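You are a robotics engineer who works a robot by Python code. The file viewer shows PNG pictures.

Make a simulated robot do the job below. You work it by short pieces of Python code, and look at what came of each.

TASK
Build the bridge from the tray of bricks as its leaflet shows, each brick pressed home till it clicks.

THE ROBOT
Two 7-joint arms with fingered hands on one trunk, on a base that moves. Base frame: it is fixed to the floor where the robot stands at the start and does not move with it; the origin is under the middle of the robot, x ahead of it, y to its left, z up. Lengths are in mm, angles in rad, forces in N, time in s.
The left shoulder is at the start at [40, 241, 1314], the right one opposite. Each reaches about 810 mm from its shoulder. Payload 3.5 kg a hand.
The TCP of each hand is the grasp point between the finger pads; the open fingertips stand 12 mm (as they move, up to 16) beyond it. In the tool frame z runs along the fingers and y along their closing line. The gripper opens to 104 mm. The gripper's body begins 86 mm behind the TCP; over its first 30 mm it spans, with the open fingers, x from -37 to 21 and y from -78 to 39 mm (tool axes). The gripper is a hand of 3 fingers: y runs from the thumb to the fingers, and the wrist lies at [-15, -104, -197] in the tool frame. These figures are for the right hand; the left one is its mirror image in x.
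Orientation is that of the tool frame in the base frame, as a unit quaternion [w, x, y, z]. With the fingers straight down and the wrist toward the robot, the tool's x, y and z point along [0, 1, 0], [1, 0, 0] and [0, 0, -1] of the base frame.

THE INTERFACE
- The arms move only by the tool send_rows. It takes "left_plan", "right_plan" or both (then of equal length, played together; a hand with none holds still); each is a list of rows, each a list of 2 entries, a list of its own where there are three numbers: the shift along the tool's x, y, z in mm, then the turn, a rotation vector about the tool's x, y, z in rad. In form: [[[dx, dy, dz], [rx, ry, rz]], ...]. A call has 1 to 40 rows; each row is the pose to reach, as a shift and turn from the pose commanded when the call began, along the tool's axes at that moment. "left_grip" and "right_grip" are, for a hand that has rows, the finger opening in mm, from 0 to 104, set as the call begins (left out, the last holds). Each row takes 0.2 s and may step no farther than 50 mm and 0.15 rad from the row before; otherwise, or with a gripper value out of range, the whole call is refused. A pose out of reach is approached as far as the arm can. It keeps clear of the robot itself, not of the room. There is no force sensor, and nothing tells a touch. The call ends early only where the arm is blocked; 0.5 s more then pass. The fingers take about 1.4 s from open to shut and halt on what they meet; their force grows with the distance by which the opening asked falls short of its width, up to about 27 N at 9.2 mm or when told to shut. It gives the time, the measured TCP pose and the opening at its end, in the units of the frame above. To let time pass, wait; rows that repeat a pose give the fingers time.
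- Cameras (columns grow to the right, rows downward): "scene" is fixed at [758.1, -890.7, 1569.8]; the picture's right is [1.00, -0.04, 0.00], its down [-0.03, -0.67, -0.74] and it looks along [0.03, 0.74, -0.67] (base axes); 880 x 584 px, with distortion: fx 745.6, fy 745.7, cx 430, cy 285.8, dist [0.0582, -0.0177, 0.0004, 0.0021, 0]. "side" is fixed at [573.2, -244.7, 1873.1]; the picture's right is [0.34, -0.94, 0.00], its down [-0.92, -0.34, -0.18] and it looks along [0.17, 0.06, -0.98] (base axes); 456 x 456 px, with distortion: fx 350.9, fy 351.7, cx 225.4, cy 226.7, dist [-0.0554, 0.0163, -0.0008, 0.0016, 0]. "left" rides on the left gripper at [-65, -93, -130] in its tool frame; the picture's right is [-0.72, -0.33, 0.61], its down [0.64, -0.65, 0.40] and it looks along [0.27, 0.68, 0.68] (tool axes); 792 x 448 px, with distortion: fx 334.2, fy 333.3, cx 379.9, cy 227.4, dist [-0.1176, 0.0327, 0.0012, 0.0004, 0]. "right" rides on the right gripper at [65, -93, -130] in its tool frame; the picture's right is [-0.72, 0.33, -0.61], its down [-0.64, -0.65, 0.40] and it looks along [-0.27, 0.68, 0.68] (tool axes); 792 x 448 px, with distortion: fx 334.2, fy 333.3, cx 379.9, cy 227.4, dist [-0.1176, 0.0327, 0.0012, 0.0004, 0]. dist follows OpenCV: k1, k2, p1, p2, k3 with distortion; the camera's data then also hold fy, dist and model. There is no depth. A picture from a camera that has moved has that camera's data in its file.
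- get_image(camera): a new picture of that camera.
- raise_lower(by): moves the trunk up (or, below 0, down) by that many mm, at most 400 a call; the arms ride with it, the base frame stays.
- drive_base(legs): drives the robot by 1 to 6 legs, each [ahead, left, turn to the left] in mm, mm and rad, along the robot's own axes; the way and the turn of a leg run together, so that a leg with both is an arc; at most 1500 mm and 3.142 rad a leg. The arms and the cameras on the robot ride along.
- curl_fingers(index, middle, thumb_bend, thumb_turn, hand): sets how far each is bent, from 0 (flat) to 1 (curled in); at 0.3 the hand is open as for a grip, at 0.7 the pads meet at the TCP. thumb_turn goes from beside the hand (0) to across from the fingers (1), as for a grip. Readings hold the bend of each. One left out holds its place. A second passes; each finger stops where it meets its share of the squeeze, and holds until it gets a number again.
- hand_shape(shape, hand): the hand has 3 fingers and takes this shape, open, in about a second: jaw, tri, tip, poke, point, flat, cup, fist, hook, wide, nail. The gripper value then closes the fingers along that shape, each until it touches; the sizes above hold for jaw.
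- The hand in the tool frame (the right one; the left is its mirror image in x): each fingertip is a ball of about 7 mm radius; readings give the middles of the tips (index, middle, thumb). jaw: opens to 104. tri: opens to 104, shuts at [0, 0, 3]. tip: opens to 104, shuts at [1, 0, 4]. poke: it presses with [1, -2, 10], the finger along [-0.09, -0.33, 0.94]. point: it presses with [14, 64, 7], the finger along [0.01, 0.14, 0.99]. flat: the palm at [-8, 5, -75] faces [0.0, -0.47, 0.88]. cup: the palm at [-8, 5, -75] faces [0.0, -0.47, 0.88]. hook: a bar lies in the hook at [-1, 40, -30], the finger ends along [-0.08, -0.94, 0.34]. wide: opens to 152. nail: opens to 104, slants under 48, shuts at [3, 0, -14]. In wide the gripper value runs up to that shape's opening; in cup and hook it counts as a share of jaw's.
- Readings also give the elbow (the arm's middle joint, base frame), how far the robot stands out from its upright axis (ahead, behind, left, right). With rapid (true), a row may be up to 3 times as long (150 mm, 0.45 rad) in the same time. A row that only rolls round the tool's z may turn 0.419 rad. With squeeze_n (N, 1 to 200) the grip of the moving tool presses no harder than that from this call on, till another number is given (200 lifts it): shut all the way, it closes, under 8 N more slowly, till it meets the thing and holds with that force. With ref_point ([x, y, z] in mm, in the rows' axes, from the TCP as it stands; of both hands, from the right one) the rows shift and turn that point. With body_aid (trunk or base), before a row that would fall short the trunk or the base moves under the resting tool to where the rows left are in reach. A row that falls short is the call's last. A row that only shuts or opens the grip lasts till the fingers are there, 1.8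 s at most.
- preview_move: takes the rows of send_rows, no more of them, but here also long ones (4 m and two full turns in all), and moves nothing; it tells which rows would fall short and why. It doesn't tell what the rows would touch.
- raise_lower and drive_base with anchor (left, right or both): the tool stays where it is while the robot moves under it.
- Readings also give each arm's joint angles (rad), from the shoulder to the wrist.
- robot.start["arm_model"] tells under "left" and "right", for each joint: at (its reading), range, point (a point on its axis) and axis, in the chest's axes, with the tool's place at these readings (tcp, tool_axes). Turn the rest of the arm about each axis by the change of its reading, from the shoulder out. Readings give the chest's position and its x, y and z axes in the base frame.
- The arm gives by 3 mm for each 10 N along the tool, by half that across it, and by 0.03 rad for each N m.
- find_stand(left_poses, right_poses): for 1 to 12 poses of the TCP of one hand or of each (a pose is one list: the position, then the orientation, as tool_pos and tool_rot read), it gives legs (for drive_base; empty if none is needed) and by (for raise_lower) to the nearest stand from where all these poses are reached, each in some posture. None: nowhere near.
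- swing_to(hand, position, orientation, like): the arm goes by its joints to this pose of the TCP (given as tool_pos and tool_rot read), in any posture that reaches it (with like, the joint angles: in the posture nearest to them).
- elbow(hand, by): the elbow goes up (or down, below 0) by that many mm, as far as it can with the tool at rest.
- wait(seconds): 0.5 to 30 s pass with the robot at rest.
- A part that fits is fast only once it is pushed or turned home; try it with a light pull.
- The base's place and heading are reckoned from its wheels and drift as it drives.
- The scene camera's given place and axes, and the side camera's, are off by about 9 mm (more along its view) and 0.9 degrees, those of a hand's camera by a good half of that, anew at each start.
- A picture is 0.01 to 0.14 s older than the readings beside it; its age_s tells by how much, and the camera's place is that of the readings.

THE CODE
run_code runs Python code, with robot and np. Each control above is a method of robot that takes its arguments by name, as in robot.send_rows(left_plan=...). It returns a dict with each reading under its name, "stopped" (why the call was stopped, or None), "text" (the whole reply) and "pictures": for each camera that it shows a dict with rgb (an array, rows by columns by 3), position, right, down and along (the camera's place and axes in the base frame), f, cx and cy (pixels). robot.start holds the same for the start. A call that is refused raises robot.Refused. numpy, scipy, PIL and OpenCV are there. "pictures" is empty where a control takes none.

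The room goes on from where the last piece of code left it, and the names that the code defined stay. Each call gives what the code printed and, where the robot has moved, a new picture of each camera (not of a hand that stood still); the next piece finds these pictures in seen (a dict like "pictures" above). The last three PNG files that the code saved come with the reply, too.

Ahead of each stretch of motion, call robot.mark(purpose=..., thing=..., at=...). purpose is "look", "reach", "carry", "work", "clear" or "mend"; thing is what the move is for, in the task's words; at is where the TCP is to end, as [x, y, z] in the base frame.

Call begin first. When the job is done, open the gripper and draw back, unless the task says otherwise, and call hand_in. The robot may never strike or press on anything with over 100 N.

Request:
begin()

```text
The code runs in /workdir/runs/start0.
t: 0.0
left_tool_pos: [397.4, 101.6, 1048.8]
left_tool_rot: [0.0, 0.708, 0.706, -0.001]
left_grip_width: 103.8
left_shape: jaw
left_bend: [0.3, 0.3, 0.3, 0.97]
left_fingertips: [[-6.0, 57.9, 2.5], [11.2, 58.6, 4.0], [-0.1, -59.6, 2.2]]
left_joint angles: [0.4, 0.091, -0.569, 2.304, -0.096, -1.998, 0.529]
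left_elbow: [163.1, 251.8, 1037.0]
right_tool_pos: [388.1, -269.1, 965.0]
right_tool_rot: [-0.001, 0.707, 0.707, -0.001]
right_grip_width: 103.6
right_shape: jaw
right_bend: [0.3, 0.3, 0.3, 0.97]
right_fingertips: [[6.2, 58.5, 3.2], [-10.8, 58.7, 4.2], [-0.2, -58.6, 2.0]]
right_joint angles: [-0.024, 0.443, -0.068, 2.299, 0.279, -1.508, 0.339]
right_elbow: [47.5, -367.0, 1038.7]
trunk travel left (down, up): [-410.0, 344.0]
robot x, y, heading: [3.1, -0.3, -0.007]
stands out: [473.0, 240.0, 323.0, 435.0]
chest position: [19.0, 0.1, 1315.5]
chest axes: [[0.9984, 0.0, -0.0567], [0.0, 1.0, 0.0], [0.0567, 0.0, 0.9984]]
at 0 s; pictures: scene, right, left, side
```

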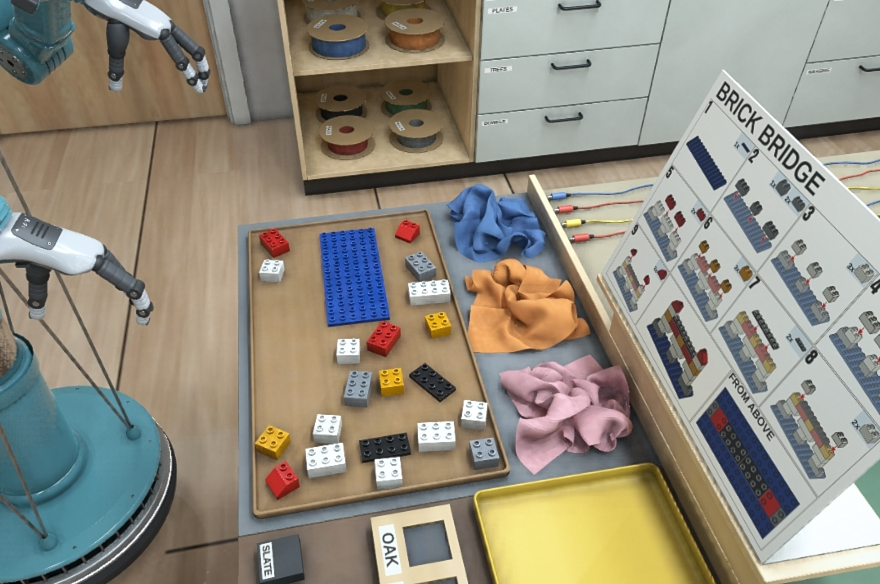

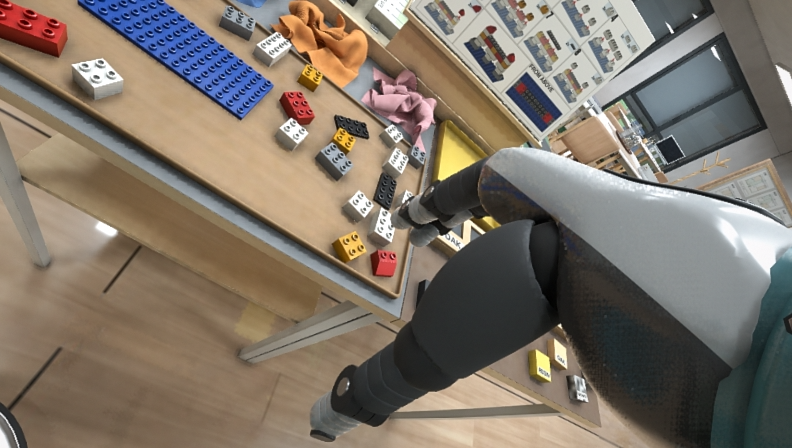

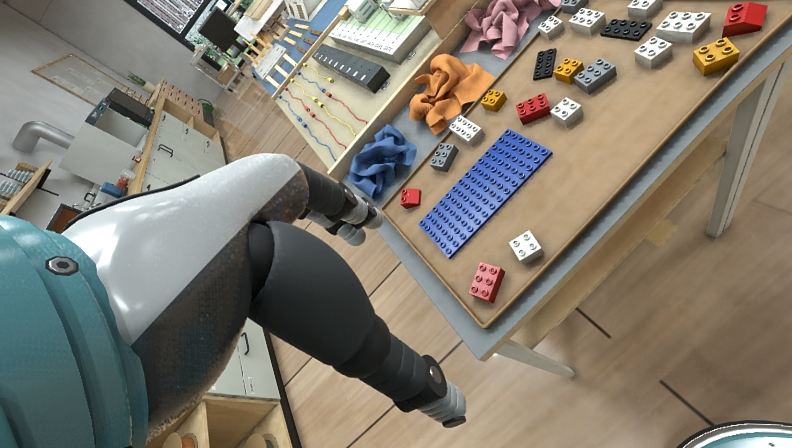

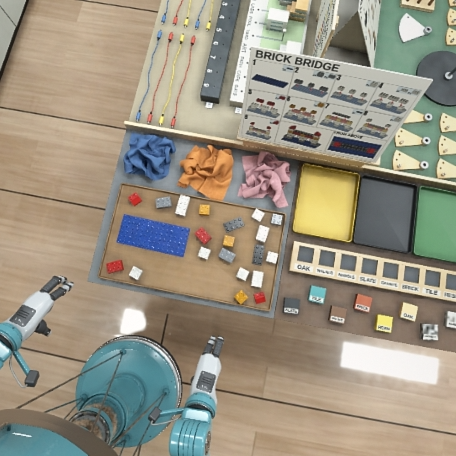

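```python
import numpy as np, cv2, os, json
from PIL import Image
print(robot.start.keys())
P=robot.start['pictures']
for k,v in P.items():
    print(k, {kk:(vv if kk!='rgb' else vv.shape) for kk,vv in v.items()})
    Image.fromarray(v['rgb']).save(f'start_{k}.png')
print(json.dumps(robot.start['arm_model'],default=str))
def crop(img,x0,y0,x1,y1,s,name):
    c=img[y0:y1,x0:x1]
    c=cv2.resize(c,None,fx=s,fy=s,interpolation=cv2.INTER_CUBIC)
    Image.fromarray(c).save(name)
crop(P['scene']['rgb'],590,60,880,570,3,'a.png')
crop(P['scene']['rgb'],230,190,530,530,4,'b.png')
crop(P['side']['rgb'],230,40,440,170,6,'c.png')
print(os.getcwd())
```

```text
dict_keys(['stopped', 'text', 't', 'left_tool_pos', 'left_tool_rot', 'left_grip_width', 'left_shape', 'left_bend', 'left_fingertips', 'left_joint angles', 'left_elbow', 'right_tool_pos', 'right_tool_rot', 'right_grip_width', 'right_shape', 'right_bend', 'right_fingertips', 'right_joint angles', 'right_elbow', 'trunk travel left (down, up)', 'robot x, y, heading', 'stands out', 'chest position', 'chest axes', 'pictures', 'arm_model'])
scene {'position': array([ 758.1, -890.7, 1569.8]), 'right': array([ 0.999 , -0.0437,  0.    ]), 'down': array([-0.0295, -0.674 , -0.7382]), 'along': array([ 0.0322,  0.7375, -0.6746]), 'f': 745.6, 'cx': 430.0, 'cy': 285.8, 'fy': 745.7, 'dist': array([ 0.0582, -0.0177,  0.0004,  0.0021,  0.    ]), 'model': 'radial', 'age_s': 0.117, 'rgb': (584, 880, 3)}
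right {'position': array([ 294.9, -204. , 1094.3]), 'right': array([ 0.3264, -0.7182,  0.6146]), 'down': array([-0.6531, -0.6414, -0.4027]), 'along': array([ 0.6834, -0.2699, -0.6783]), 'f': 334.2, 'cx': 379.9, 'cy': 227.4, 'fy': 333.3, 'dist': array([-0.1176,  0.0327,  0.0012,  0.0004,  0.    ]), 'model': 'radial', 'age_s': 0.109, 'rgb': (448, 792, 3)}
left {'position': array([ 304.2,   36.9, 1180. ]), 'right': array([-0.3264, -0.7185, -0.6141]), 'down': array([-0.6526,  0.6413, -0.4035]), 'along': array([ 0.6838,  0.2691, -0.6782]), 'f': 334.2, 'cx': 379.9, 'cy': 227.4, 'fy': 333.3, 'dist': array([-0.1176,  0.0327,  0.0012,  0.0004,  0.    ]), 'model': 'radial', 'age_s': 0.103, 'rgb': (448, 792, 3)}
side {'position': array([ 573.2, -244.7, 1873.1]), 'right': array([ 0.3442, -0.9389,  0.    ]), 'down': array([-0.9234, -0.3385, -0.1808]), 'along': array([ 0.1697,  0.0622, -0.9835]), 'f': 350.9, 'cx': 225.4, 'cy': 226.7, 'fy': 351.7, 'dist': array([-0.0554,  0.0163, -0.0008,  0.0016,  0.    ]), 'model': 'radial', 'age_s': 0.122, 'rgb': (456, 456, 3)}
{"left": {"at": [0.39985, 0.09093, -0.56828, 2.30366, -0.09634, -1.99858, 0.52883], "range": [[-1.15192, 2.96706], [-0.40143, 2.56563], [-2.56563, 2.56563], [0.03491, 2.51327], [-2.86234, 2.86234], [-2.00713, 2.00713], [-3.00197, 3.00197]], "point": [[20.0, 173.5, 0.0], [20.0, 240.5, 0.0], [55.1, 248.7, -83.0], [159.8, 252.5, -268.5], [212.9, 203.2, -209.3], [275.7, 116.3, -53.2], [311.2, 116.3, -95.2]], "axis": [[0.0, -1.0, 0.0], [0.9211, 0.0, 0.3892], [-0.3876, -0.0907, 0.9173], [-0.466, -0.8393, -0.2799], [-0.3318, 0.4591, -0.8241], [-0.3849, -0.8635, -0.326], [-0.646, -0.0002, 0.7633]], "slides": [false, false, false, false, false, false, false], "tcp": [391.1, 101.3, -244.3], "tool_axes": [[-0.0001, 1.0, 0.0001], [0.9984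, 0.0001, 0.0566], [0.0566, 0.0001, -0.9984]]}, "right": {"at": [-0.02409, 0.44401, -0.06842, 2.29825, 0.27925, -1.50831, 0.33824], "range": [[-1.15192, 2.96706], [-0.40143, 2.56563], [-2.56563, 2.56563], [0.03491, 2.51327], [-2.86234, 2.86234], [-2.00713, 2.00713], [-3.00197, 3.00197]], "point": [[20.0, -173.5, 0.0], [20.0, -240.5, 0.0], [18.0, -279.4, -81.7], [42.1, -368.3, -273.8], [128.3, -346.8, -244.3], [271.9, -284.0, -138.2], [307.4, -284.0, -180.2]], "axis": [[0.0, -1.0, 0.0], [-0.9997, 0.0, 0.0241], [-0.0218, -0.4296, -0.9027], [0.0786, -0.9009, 0.4269], [0.7589, 0.3318, 0.5604], [0.2538, -0.9431, 0.2147], [0.646, 0.0, -0.7633]], "slides": [false, false, false, false, false, false, false], "tcp": [387.3, -268.9, -329.2], "tool_axes": [[-0.0005, 1.0, -0.0003], [0.9984, 0.0005, 0.0566], [0.0566, -0.0003, -0.9984]]}}
/workdir/runs/start0
at 0 s; pictures: a.png, b.png, c.png
```

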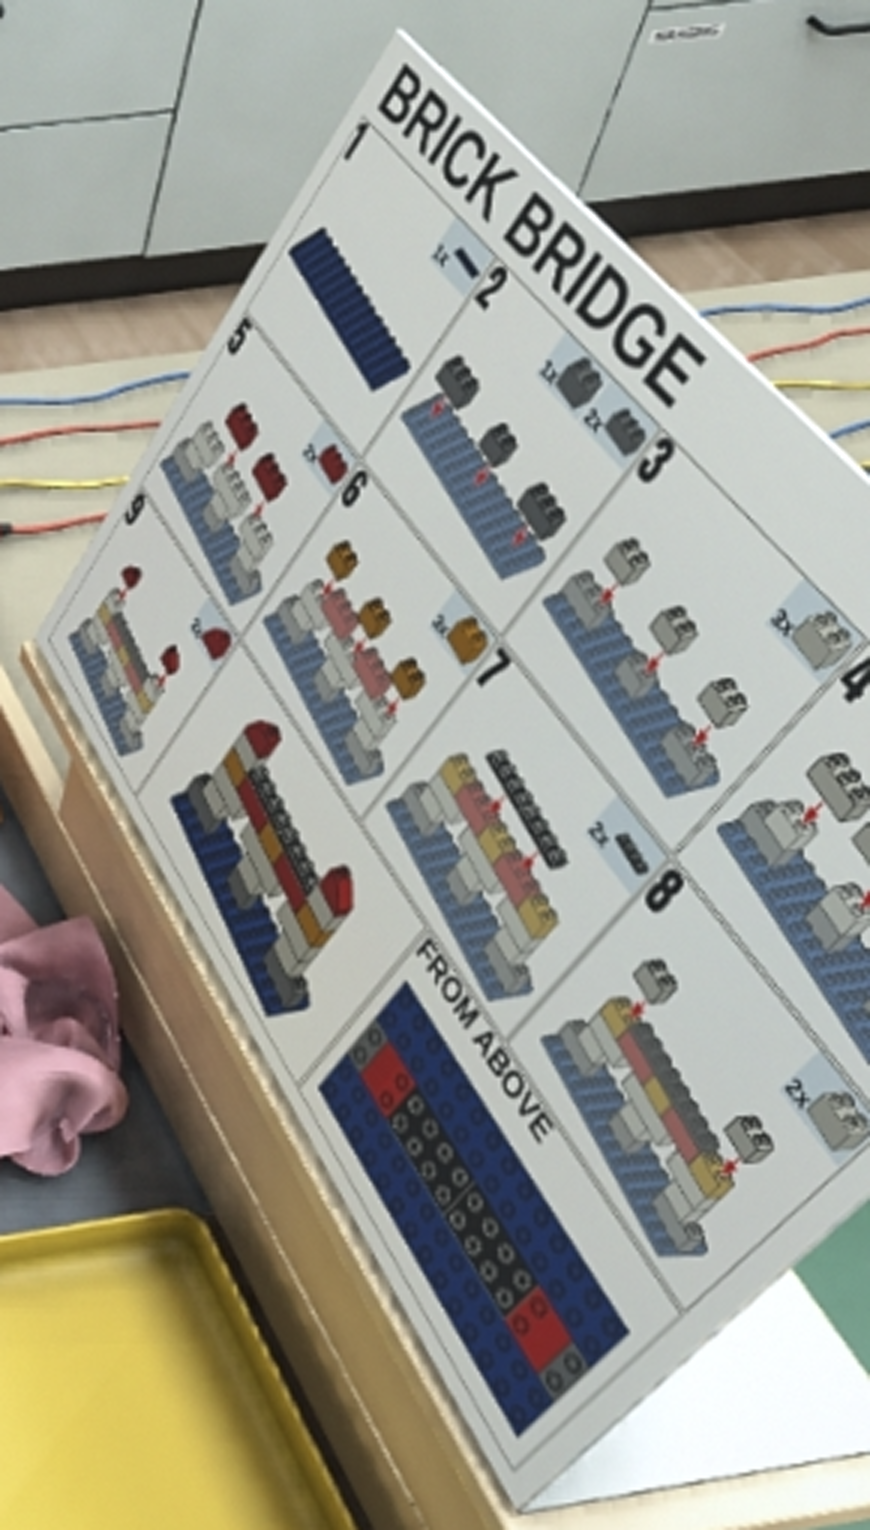

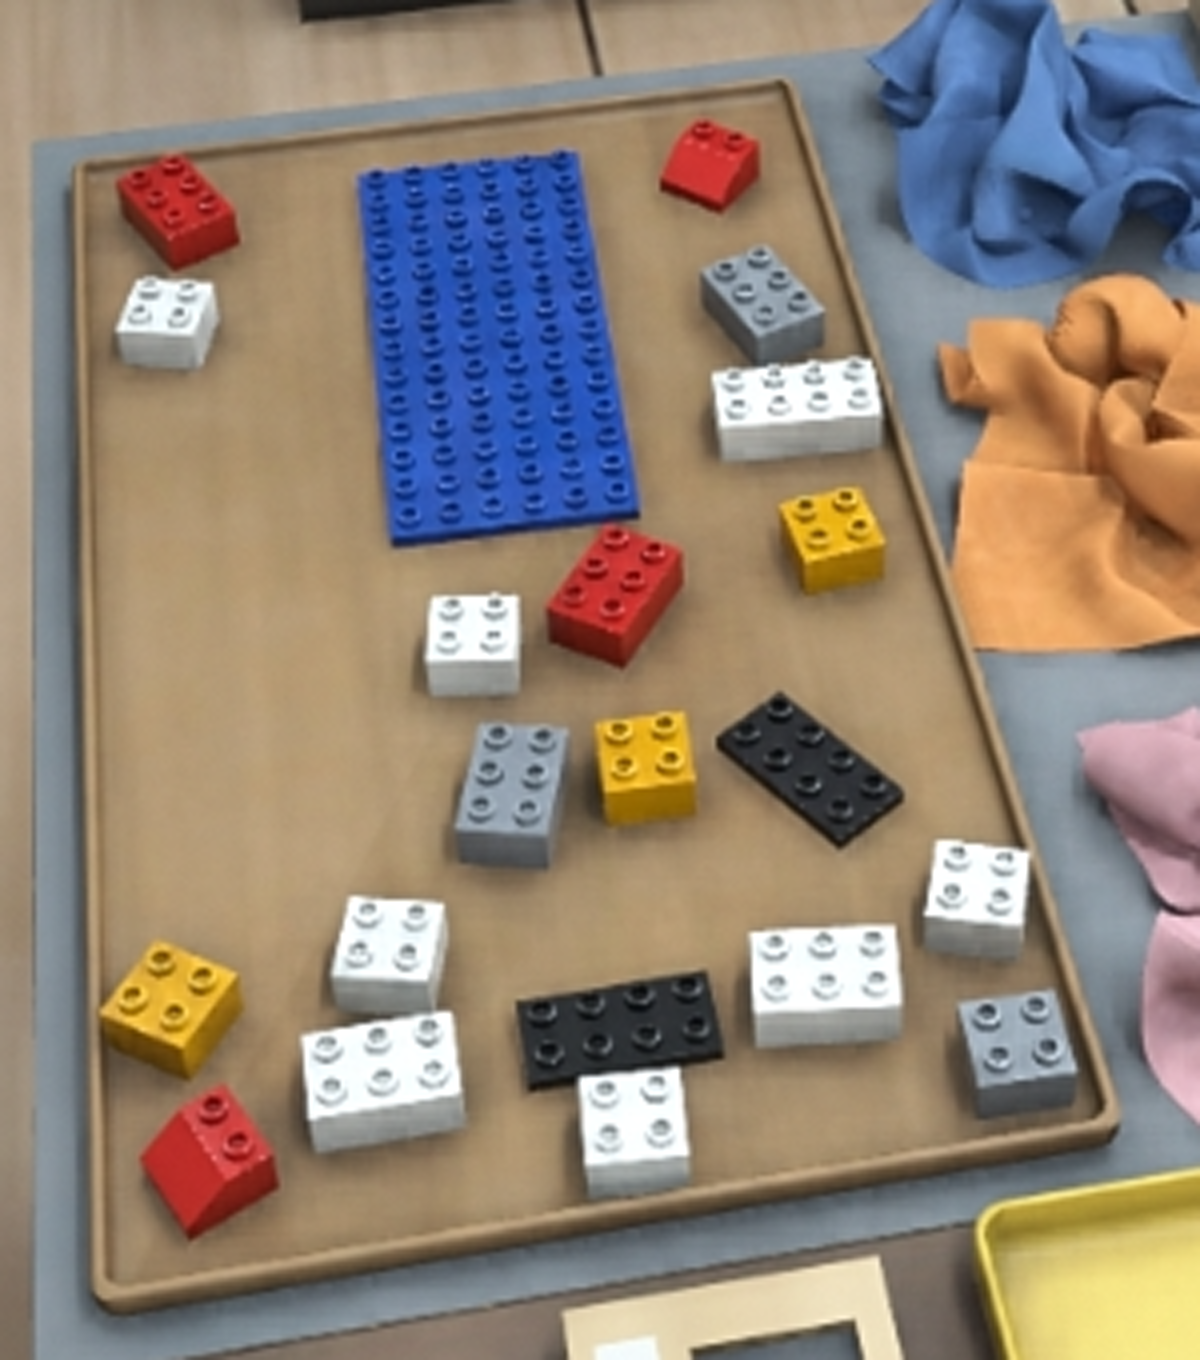

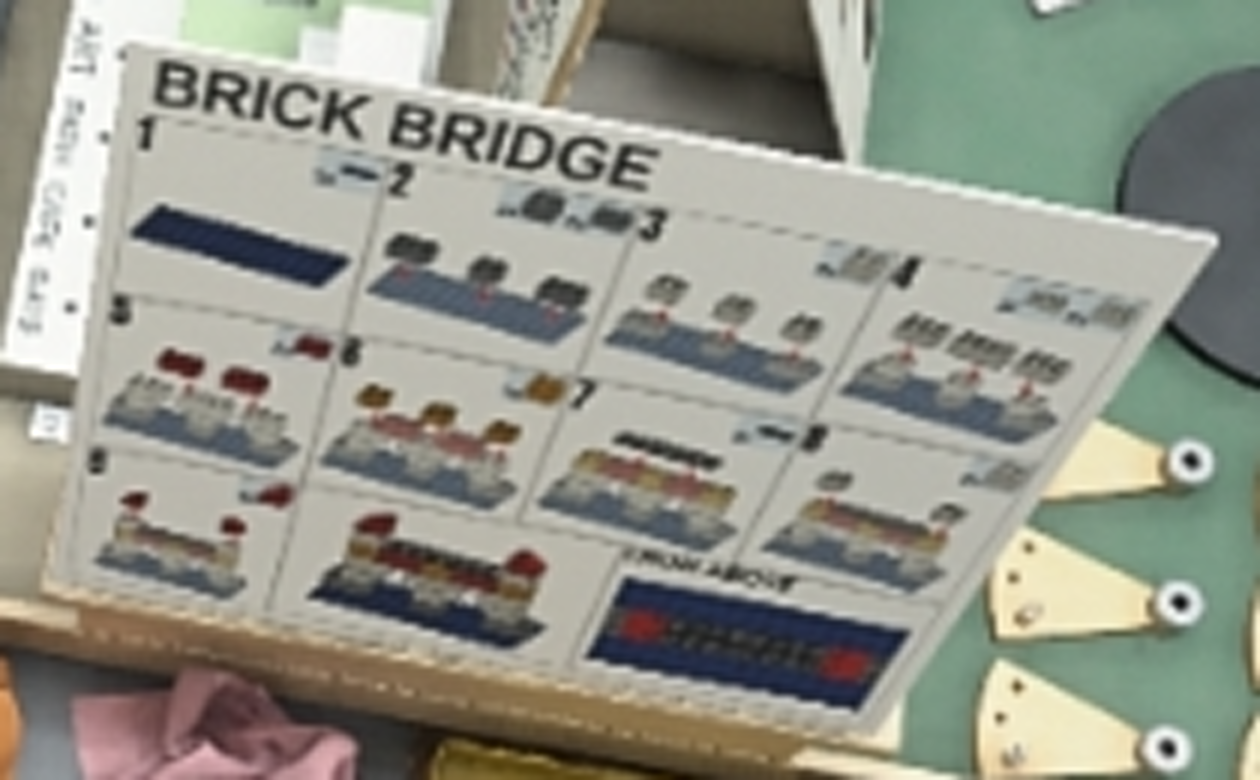

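```python
def grab(cam,n=1):
    acc=None
    for i in range(n):
        r=robot.get_image(camera=cam)
        p=r['pictures'][cam]
        a=p['rgb'].astype(np.float32)
        acc=a if acc is None else acc+a
    p=dict(p); p['rgb']=np.clip(acc/n+0.5,0,255).astype(np.uint8)
    return p
S0=grab('scene',6); D0=grab('side',6); R0=grab('right',6); L0=grab('left',6)
print(np.abs(S0['rgb'].astype(int)-P['scene']['rgb']).mean())
def KD(c):
    return np.array([[c['f'],0,c['cx']],[0,c['fy'],c['cy']],[0,0,1.]]), np.array(c['dist'],float)
def Rm(c):
    R=np.array([c['right'],c['down'],c['along']],float)
    U,_,Vt=np.linalg.svd(R); return U@Vt
def proj(c,X):
    X=np.atleast_2d(np.array(X,float))
    Y=(X-c['position'])@Rm(c).T
    x=Y[:,0]/Y[:,2]; y=Y[:,1]/Y[:,2]
    k1,k2,p1,p2,k3=c['dist']; r2=x*x+y*y
    g=1+k1*r2+k2*r2**2+k3*r2**3
    xd=x*g+2*p1*x*y+p2*(r2+2*x*x); yd=y*g+p1*(r2+2*y*y)+2*p2*x*y
    return np.c_[c['f']*xd+c['cx'],c['fy']*yd+c['cy']]
def ray(c,uv):
    K,D=KD(c)
    uv=np.atleast_2d(np.array(uv,float))
    n=cv2.undistortPointsIter(uv.reshape(-1,1,2),K,D,None,None,(cv2.TERM_CRITERIA_COUNT|cv2.TERM_CRITERIA_EPS,50,1e-10)).reshape(-1,2)
    d=np.c_[n,np.ones(len(n))]@Rm(c)
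    return d/np.linalg.norm(d,axis=1)[:,None]
def onz(c,uv,z):
    d=ray(c,uv); t=(z-c['position'][2])/d[:,2]
    return c['position']+d*t[:,None]
def tri(obs):
    A=np.zeros((3,3));b=np.zeros(3)
    for c,uv in obs:
        d=ray(c,uv)[0]; M=np.eye(3)-np.outer(d,d); A+=M; b+=M@c['position']
    X=np.linalg.solve(A,b)
    return X,[np.round(proj(c,X)[0]-uv,1) for c,uv in obs]
# leaflet corners
TL=tri([(S0,(723,70)),(D0,(251,47.5))]); BL=tri([(S0,(601,275)),(D0,(237.5,138))]); BR=tri([(S0,(763,563)),(D0,(374,163))])
print(TL,BL,BR)
TL,BL,BR=TL[0],BL[0],BR[0]
def rect(c,O,U,V,w,h,name=None,interp=cv2.INTER_CUBIC):
    u,v=np.meshgrid(np.arange(w),np.arange(h))
    X=O+u.reshape(-1,1)*U+v.reshape(-1,1)*V
    uv=proj(c,X).astype(np.float32)
    im=cv2.remap(c['rgb'],uv[:,0].reshape(h,w),uv[:,1].reshape(h,w),interp)
    if name: Image.fromarray(im).save(name)
    return im
W=np.linalg.norm(BR-BL);H=np.linalg.norm(TL-BL);print(W,H)
s=3.6
leaf=rect(S0,TL,(BR-BL)/W/s,(BL-TL)/H/s,int(W*s),int(H*s),'a.png',cv2.INTER_LANCZOS4)
rect(R0,TL,(BR-BL)/W/s,(BL-TL)/H/s,int(W*s),int(H*s),'b.png',cv2.INTER_LANCZOS4)
```

```text
0.6281619707347447
(array([1115.32636194, -111.6032654 , 1169.0387631 ]), [array([-7.8,  4.3]), array([ 1.5, -4. ])]) (array([1023.83496597, -120.89191752,  873.22152445]), [array([-5.1,  1.9]), array([ 0.7, -2.4])]) (array([1094.40732633, -539.13059599,  864.93866327]), [array([-5.8,  1.5]), array([ 0.7, -1.8])])
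424.23184227686005 309.7818478826781
at 0 s; pictures: a.png, b.png
```

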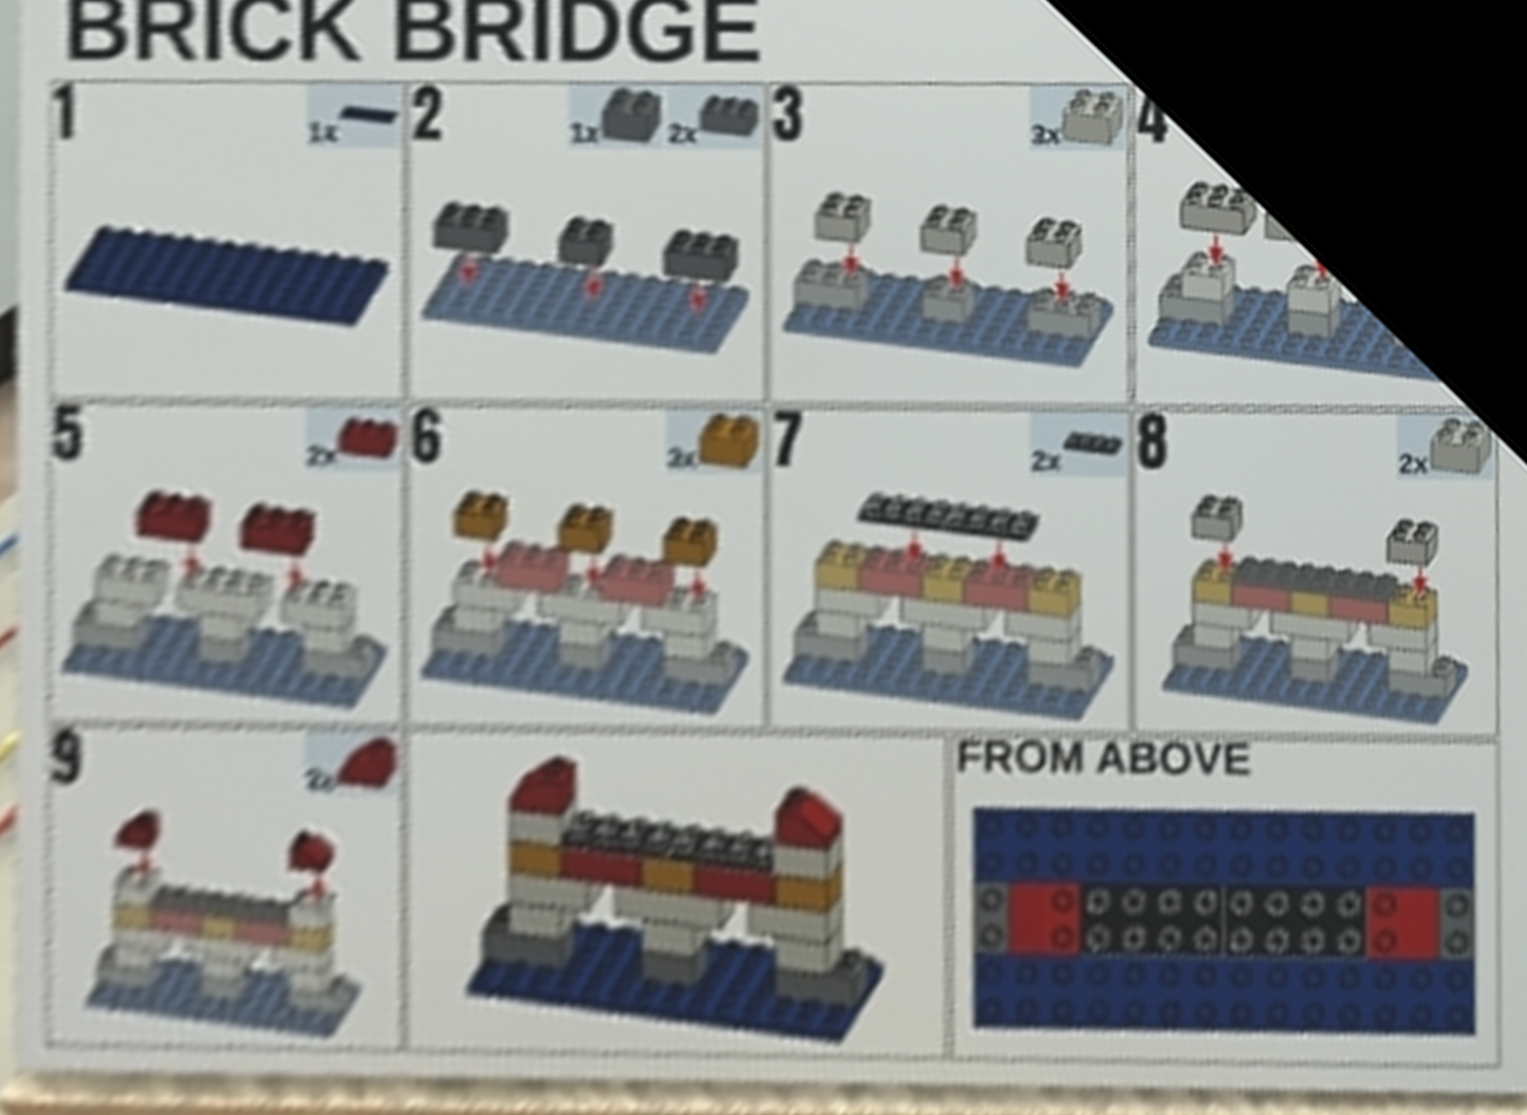

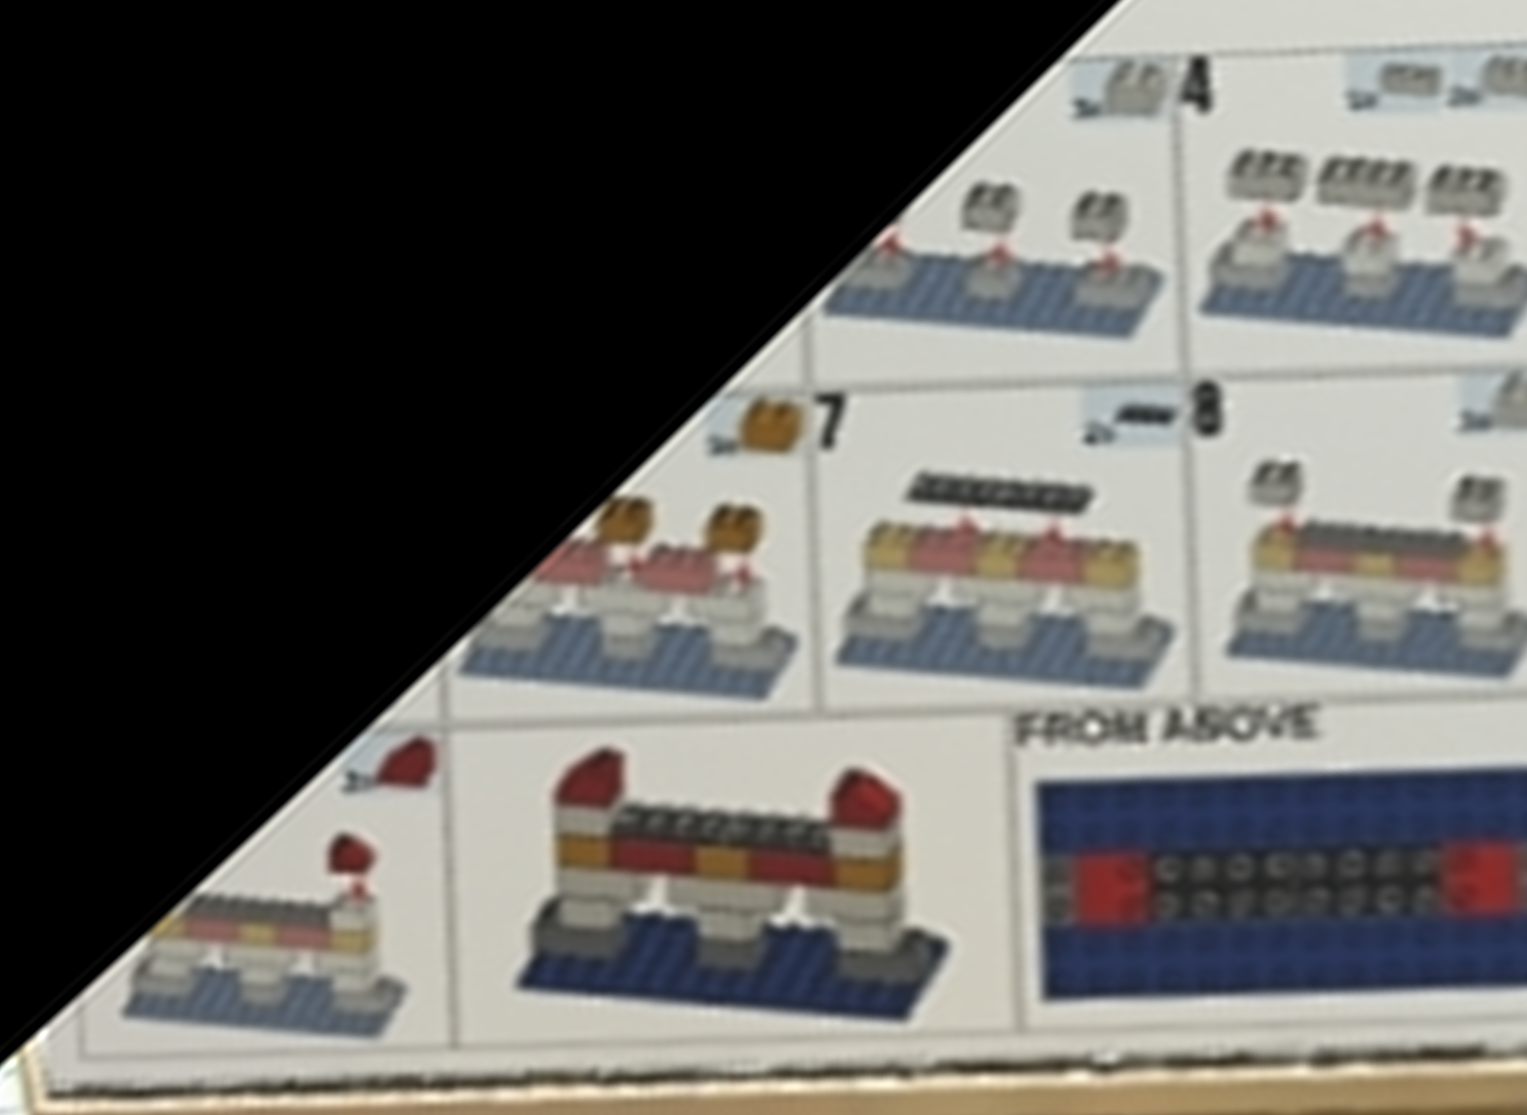

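```python
def cropg(img,x0,y0,x1,y1,s,name=None,step=20,pts=None,lines=None):
    c=img[y0:y1,x0:x1]
    c=cv2.resize(c,None,fx=s,fy=s,interpolation=cv2.INTER_CUBIC).copy()
    if step:
        for x in range((x0//step+1)*step,x1,step):
            X=int((x-x0+0.5)*s); cv2.line(c,(X,0),(X,8),(255,255,0),1); cv2.putText(c,str(x),(X-12,22),0,0.4,(255,255,0),1)
        for y in range((y0//step+1)*step,y1,step):
            Y=int((y-y0+0.5)*s); cv2.line(c,(0,Y),(8,Y),(255,255,0),1); cv2.putText(c,str(y),(10,Y+4),0,0.4,(255,255,0),1)
    if pts is not None:
        for p in pts:
            cv2.circle(c,(int(((p[0]-x0+0.5)*s-0.5)*16),int(((p[1]-y0+0.5)*s-0.5)*16)),24,(0,255,0),-1,cv2.LINE_AA,4)
    if lines is not None:
        for a,b in lines:
            f=lambda p:(int(((p[0]-x0+0.5)*s-0.5)*16),int(((p[1]-y0+0.5)*s-0.5)*16))
            cv2.line(c,f(a),f(b),(0,255,0),1,cv2.LINE_AA,4)
    if name: Image.fromarray(c).save(name)
    return c
cropg(L0['rgb'],390,80,600,320,5,'a.png')
cropg(R0['rgb'],0,0,300,150,5,'b.png')
cropg(D0['rgb'],90,170,300,320,6,'c.png')
```

```text
at 0 s; pictures: a.png, b.png, c.png
```

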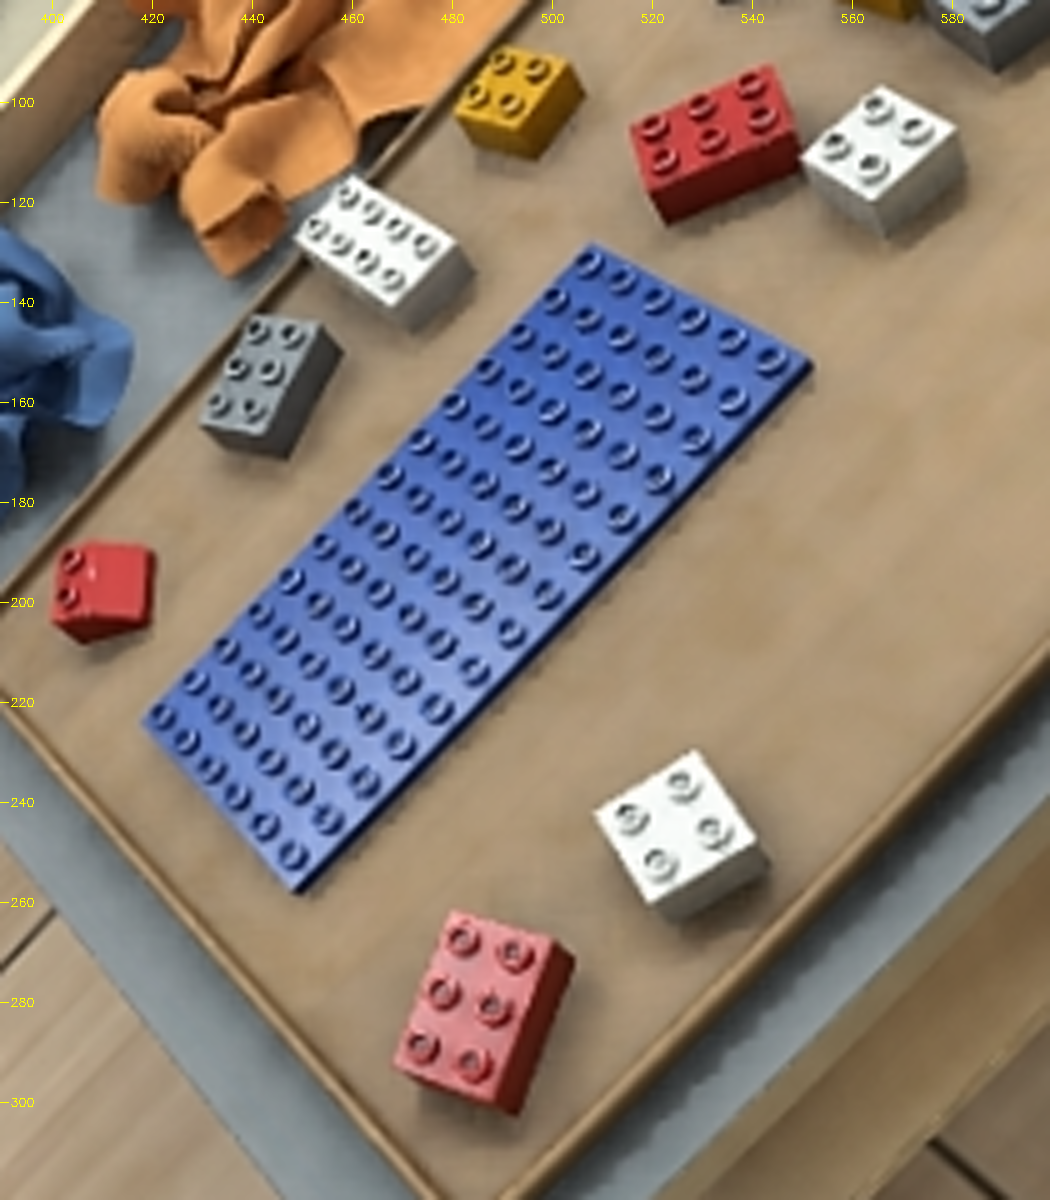

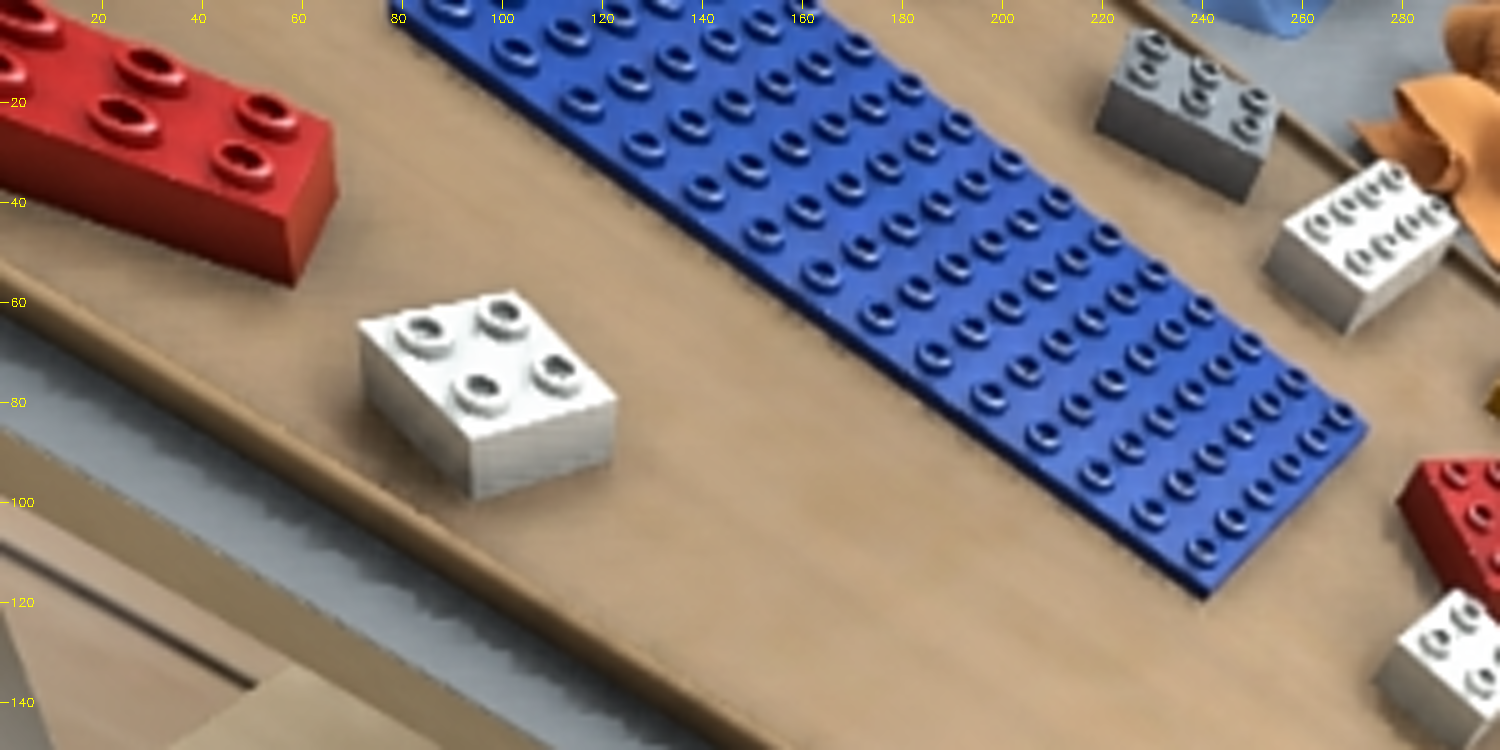

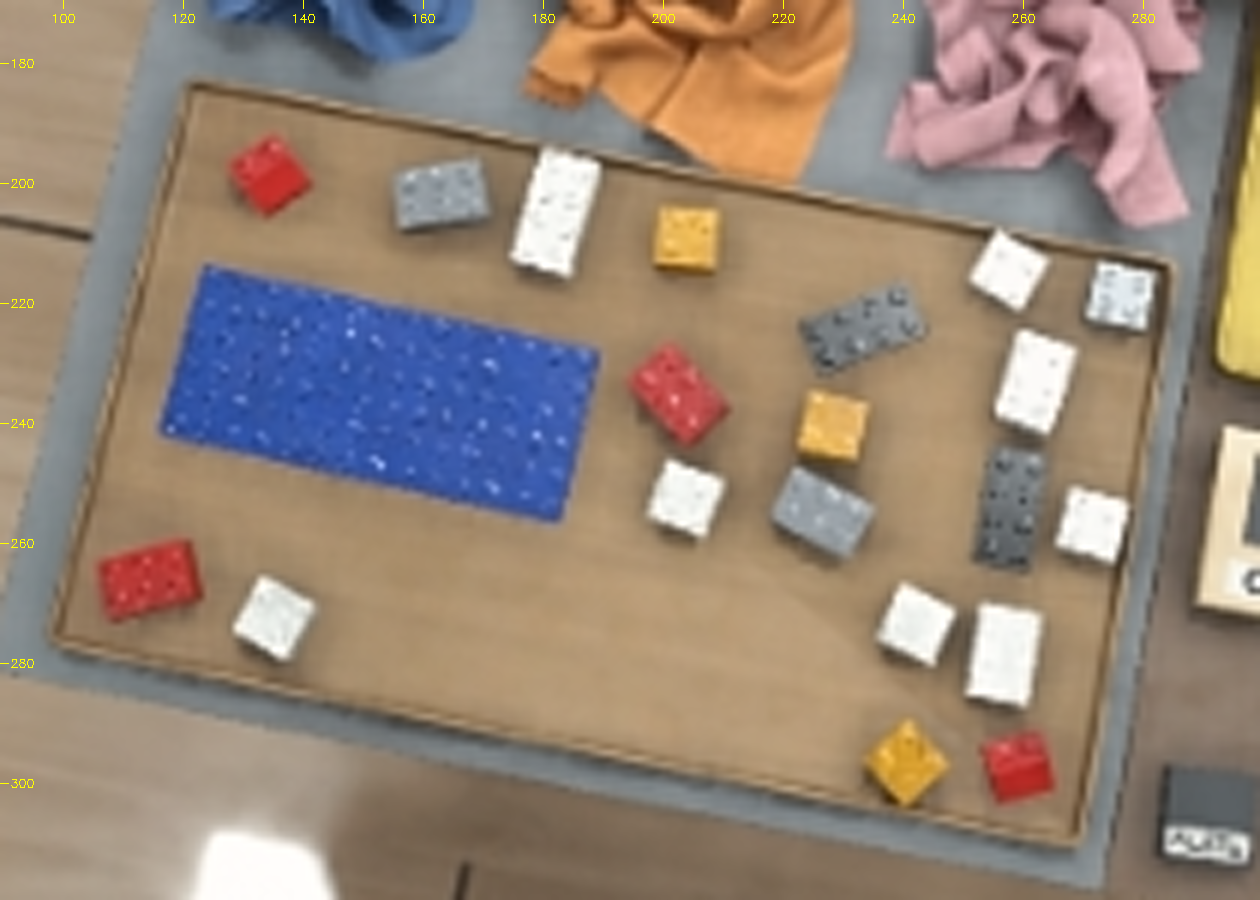

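```python
cor={'A':[(S0,(319.4,233.1)),(L0,(448.6,257.2)),(D0,(116.2,241.7))],
'B':[(S0,(374.4,227.6)),(L0,(418,224)),(D0,(123.7,213.6))],
'C':[(S0,(389.4,317.6)),(L0,(508,127.8)),(D0,(189.6,228.1)),(R0,(273,84.6))],
'D':[(S0,(327.6,324.6)),(L0,(551.2,151.6)),(D0,(182.9,256.7)),(R0,(241.2,117.6))]}
Xs={}
for k,o in cor.items():
    X,res=tri(o); Xs[k]=X; print(k,X.round(1),res)
for a,b in ['AB','BC','CD','DA']: print(a,b,np.linalg.norm(Xs[a]-Xs[b]))
import scipy, sys; print(scipy.__version__, cv2.__version__, os.cpu_count(), sys.version)
import time
try:
    import numba; print('numba')
except Exception as e: print(e)
```

```text
A [600.3 138.4 750.7] [array([-5.1,  4.6]), array([-8.6, -1. ]), array([ 1.4, -0.1])]
B [696.1 152.8 747.6] [array([-5. ,  4.9]), array([-7.5, -0.5]), array([ 1.5, -0.5])]
C [724.  -72.7 747.6] [array([-4.4,  4.7]), array([-5.7, -0.3]), array([2.2, 0.4]), array([-2.4, -3.6])]
D [628.8 -84.8 747.2] [array([-4.7,  5.5]), array([-5.9, -0.9]), array([1.8, 0.6]), array([-3.1, -5.3])]
A B 96.96614078829042
B C 227.21867904911795
C D 95.99875263366117
D A 225.08445624235725
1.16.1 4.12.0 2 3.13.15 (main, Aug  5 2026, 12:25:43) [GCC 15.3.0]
No module named 'numba'
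at 0 s; pictures: none, as the robot has not moved
```

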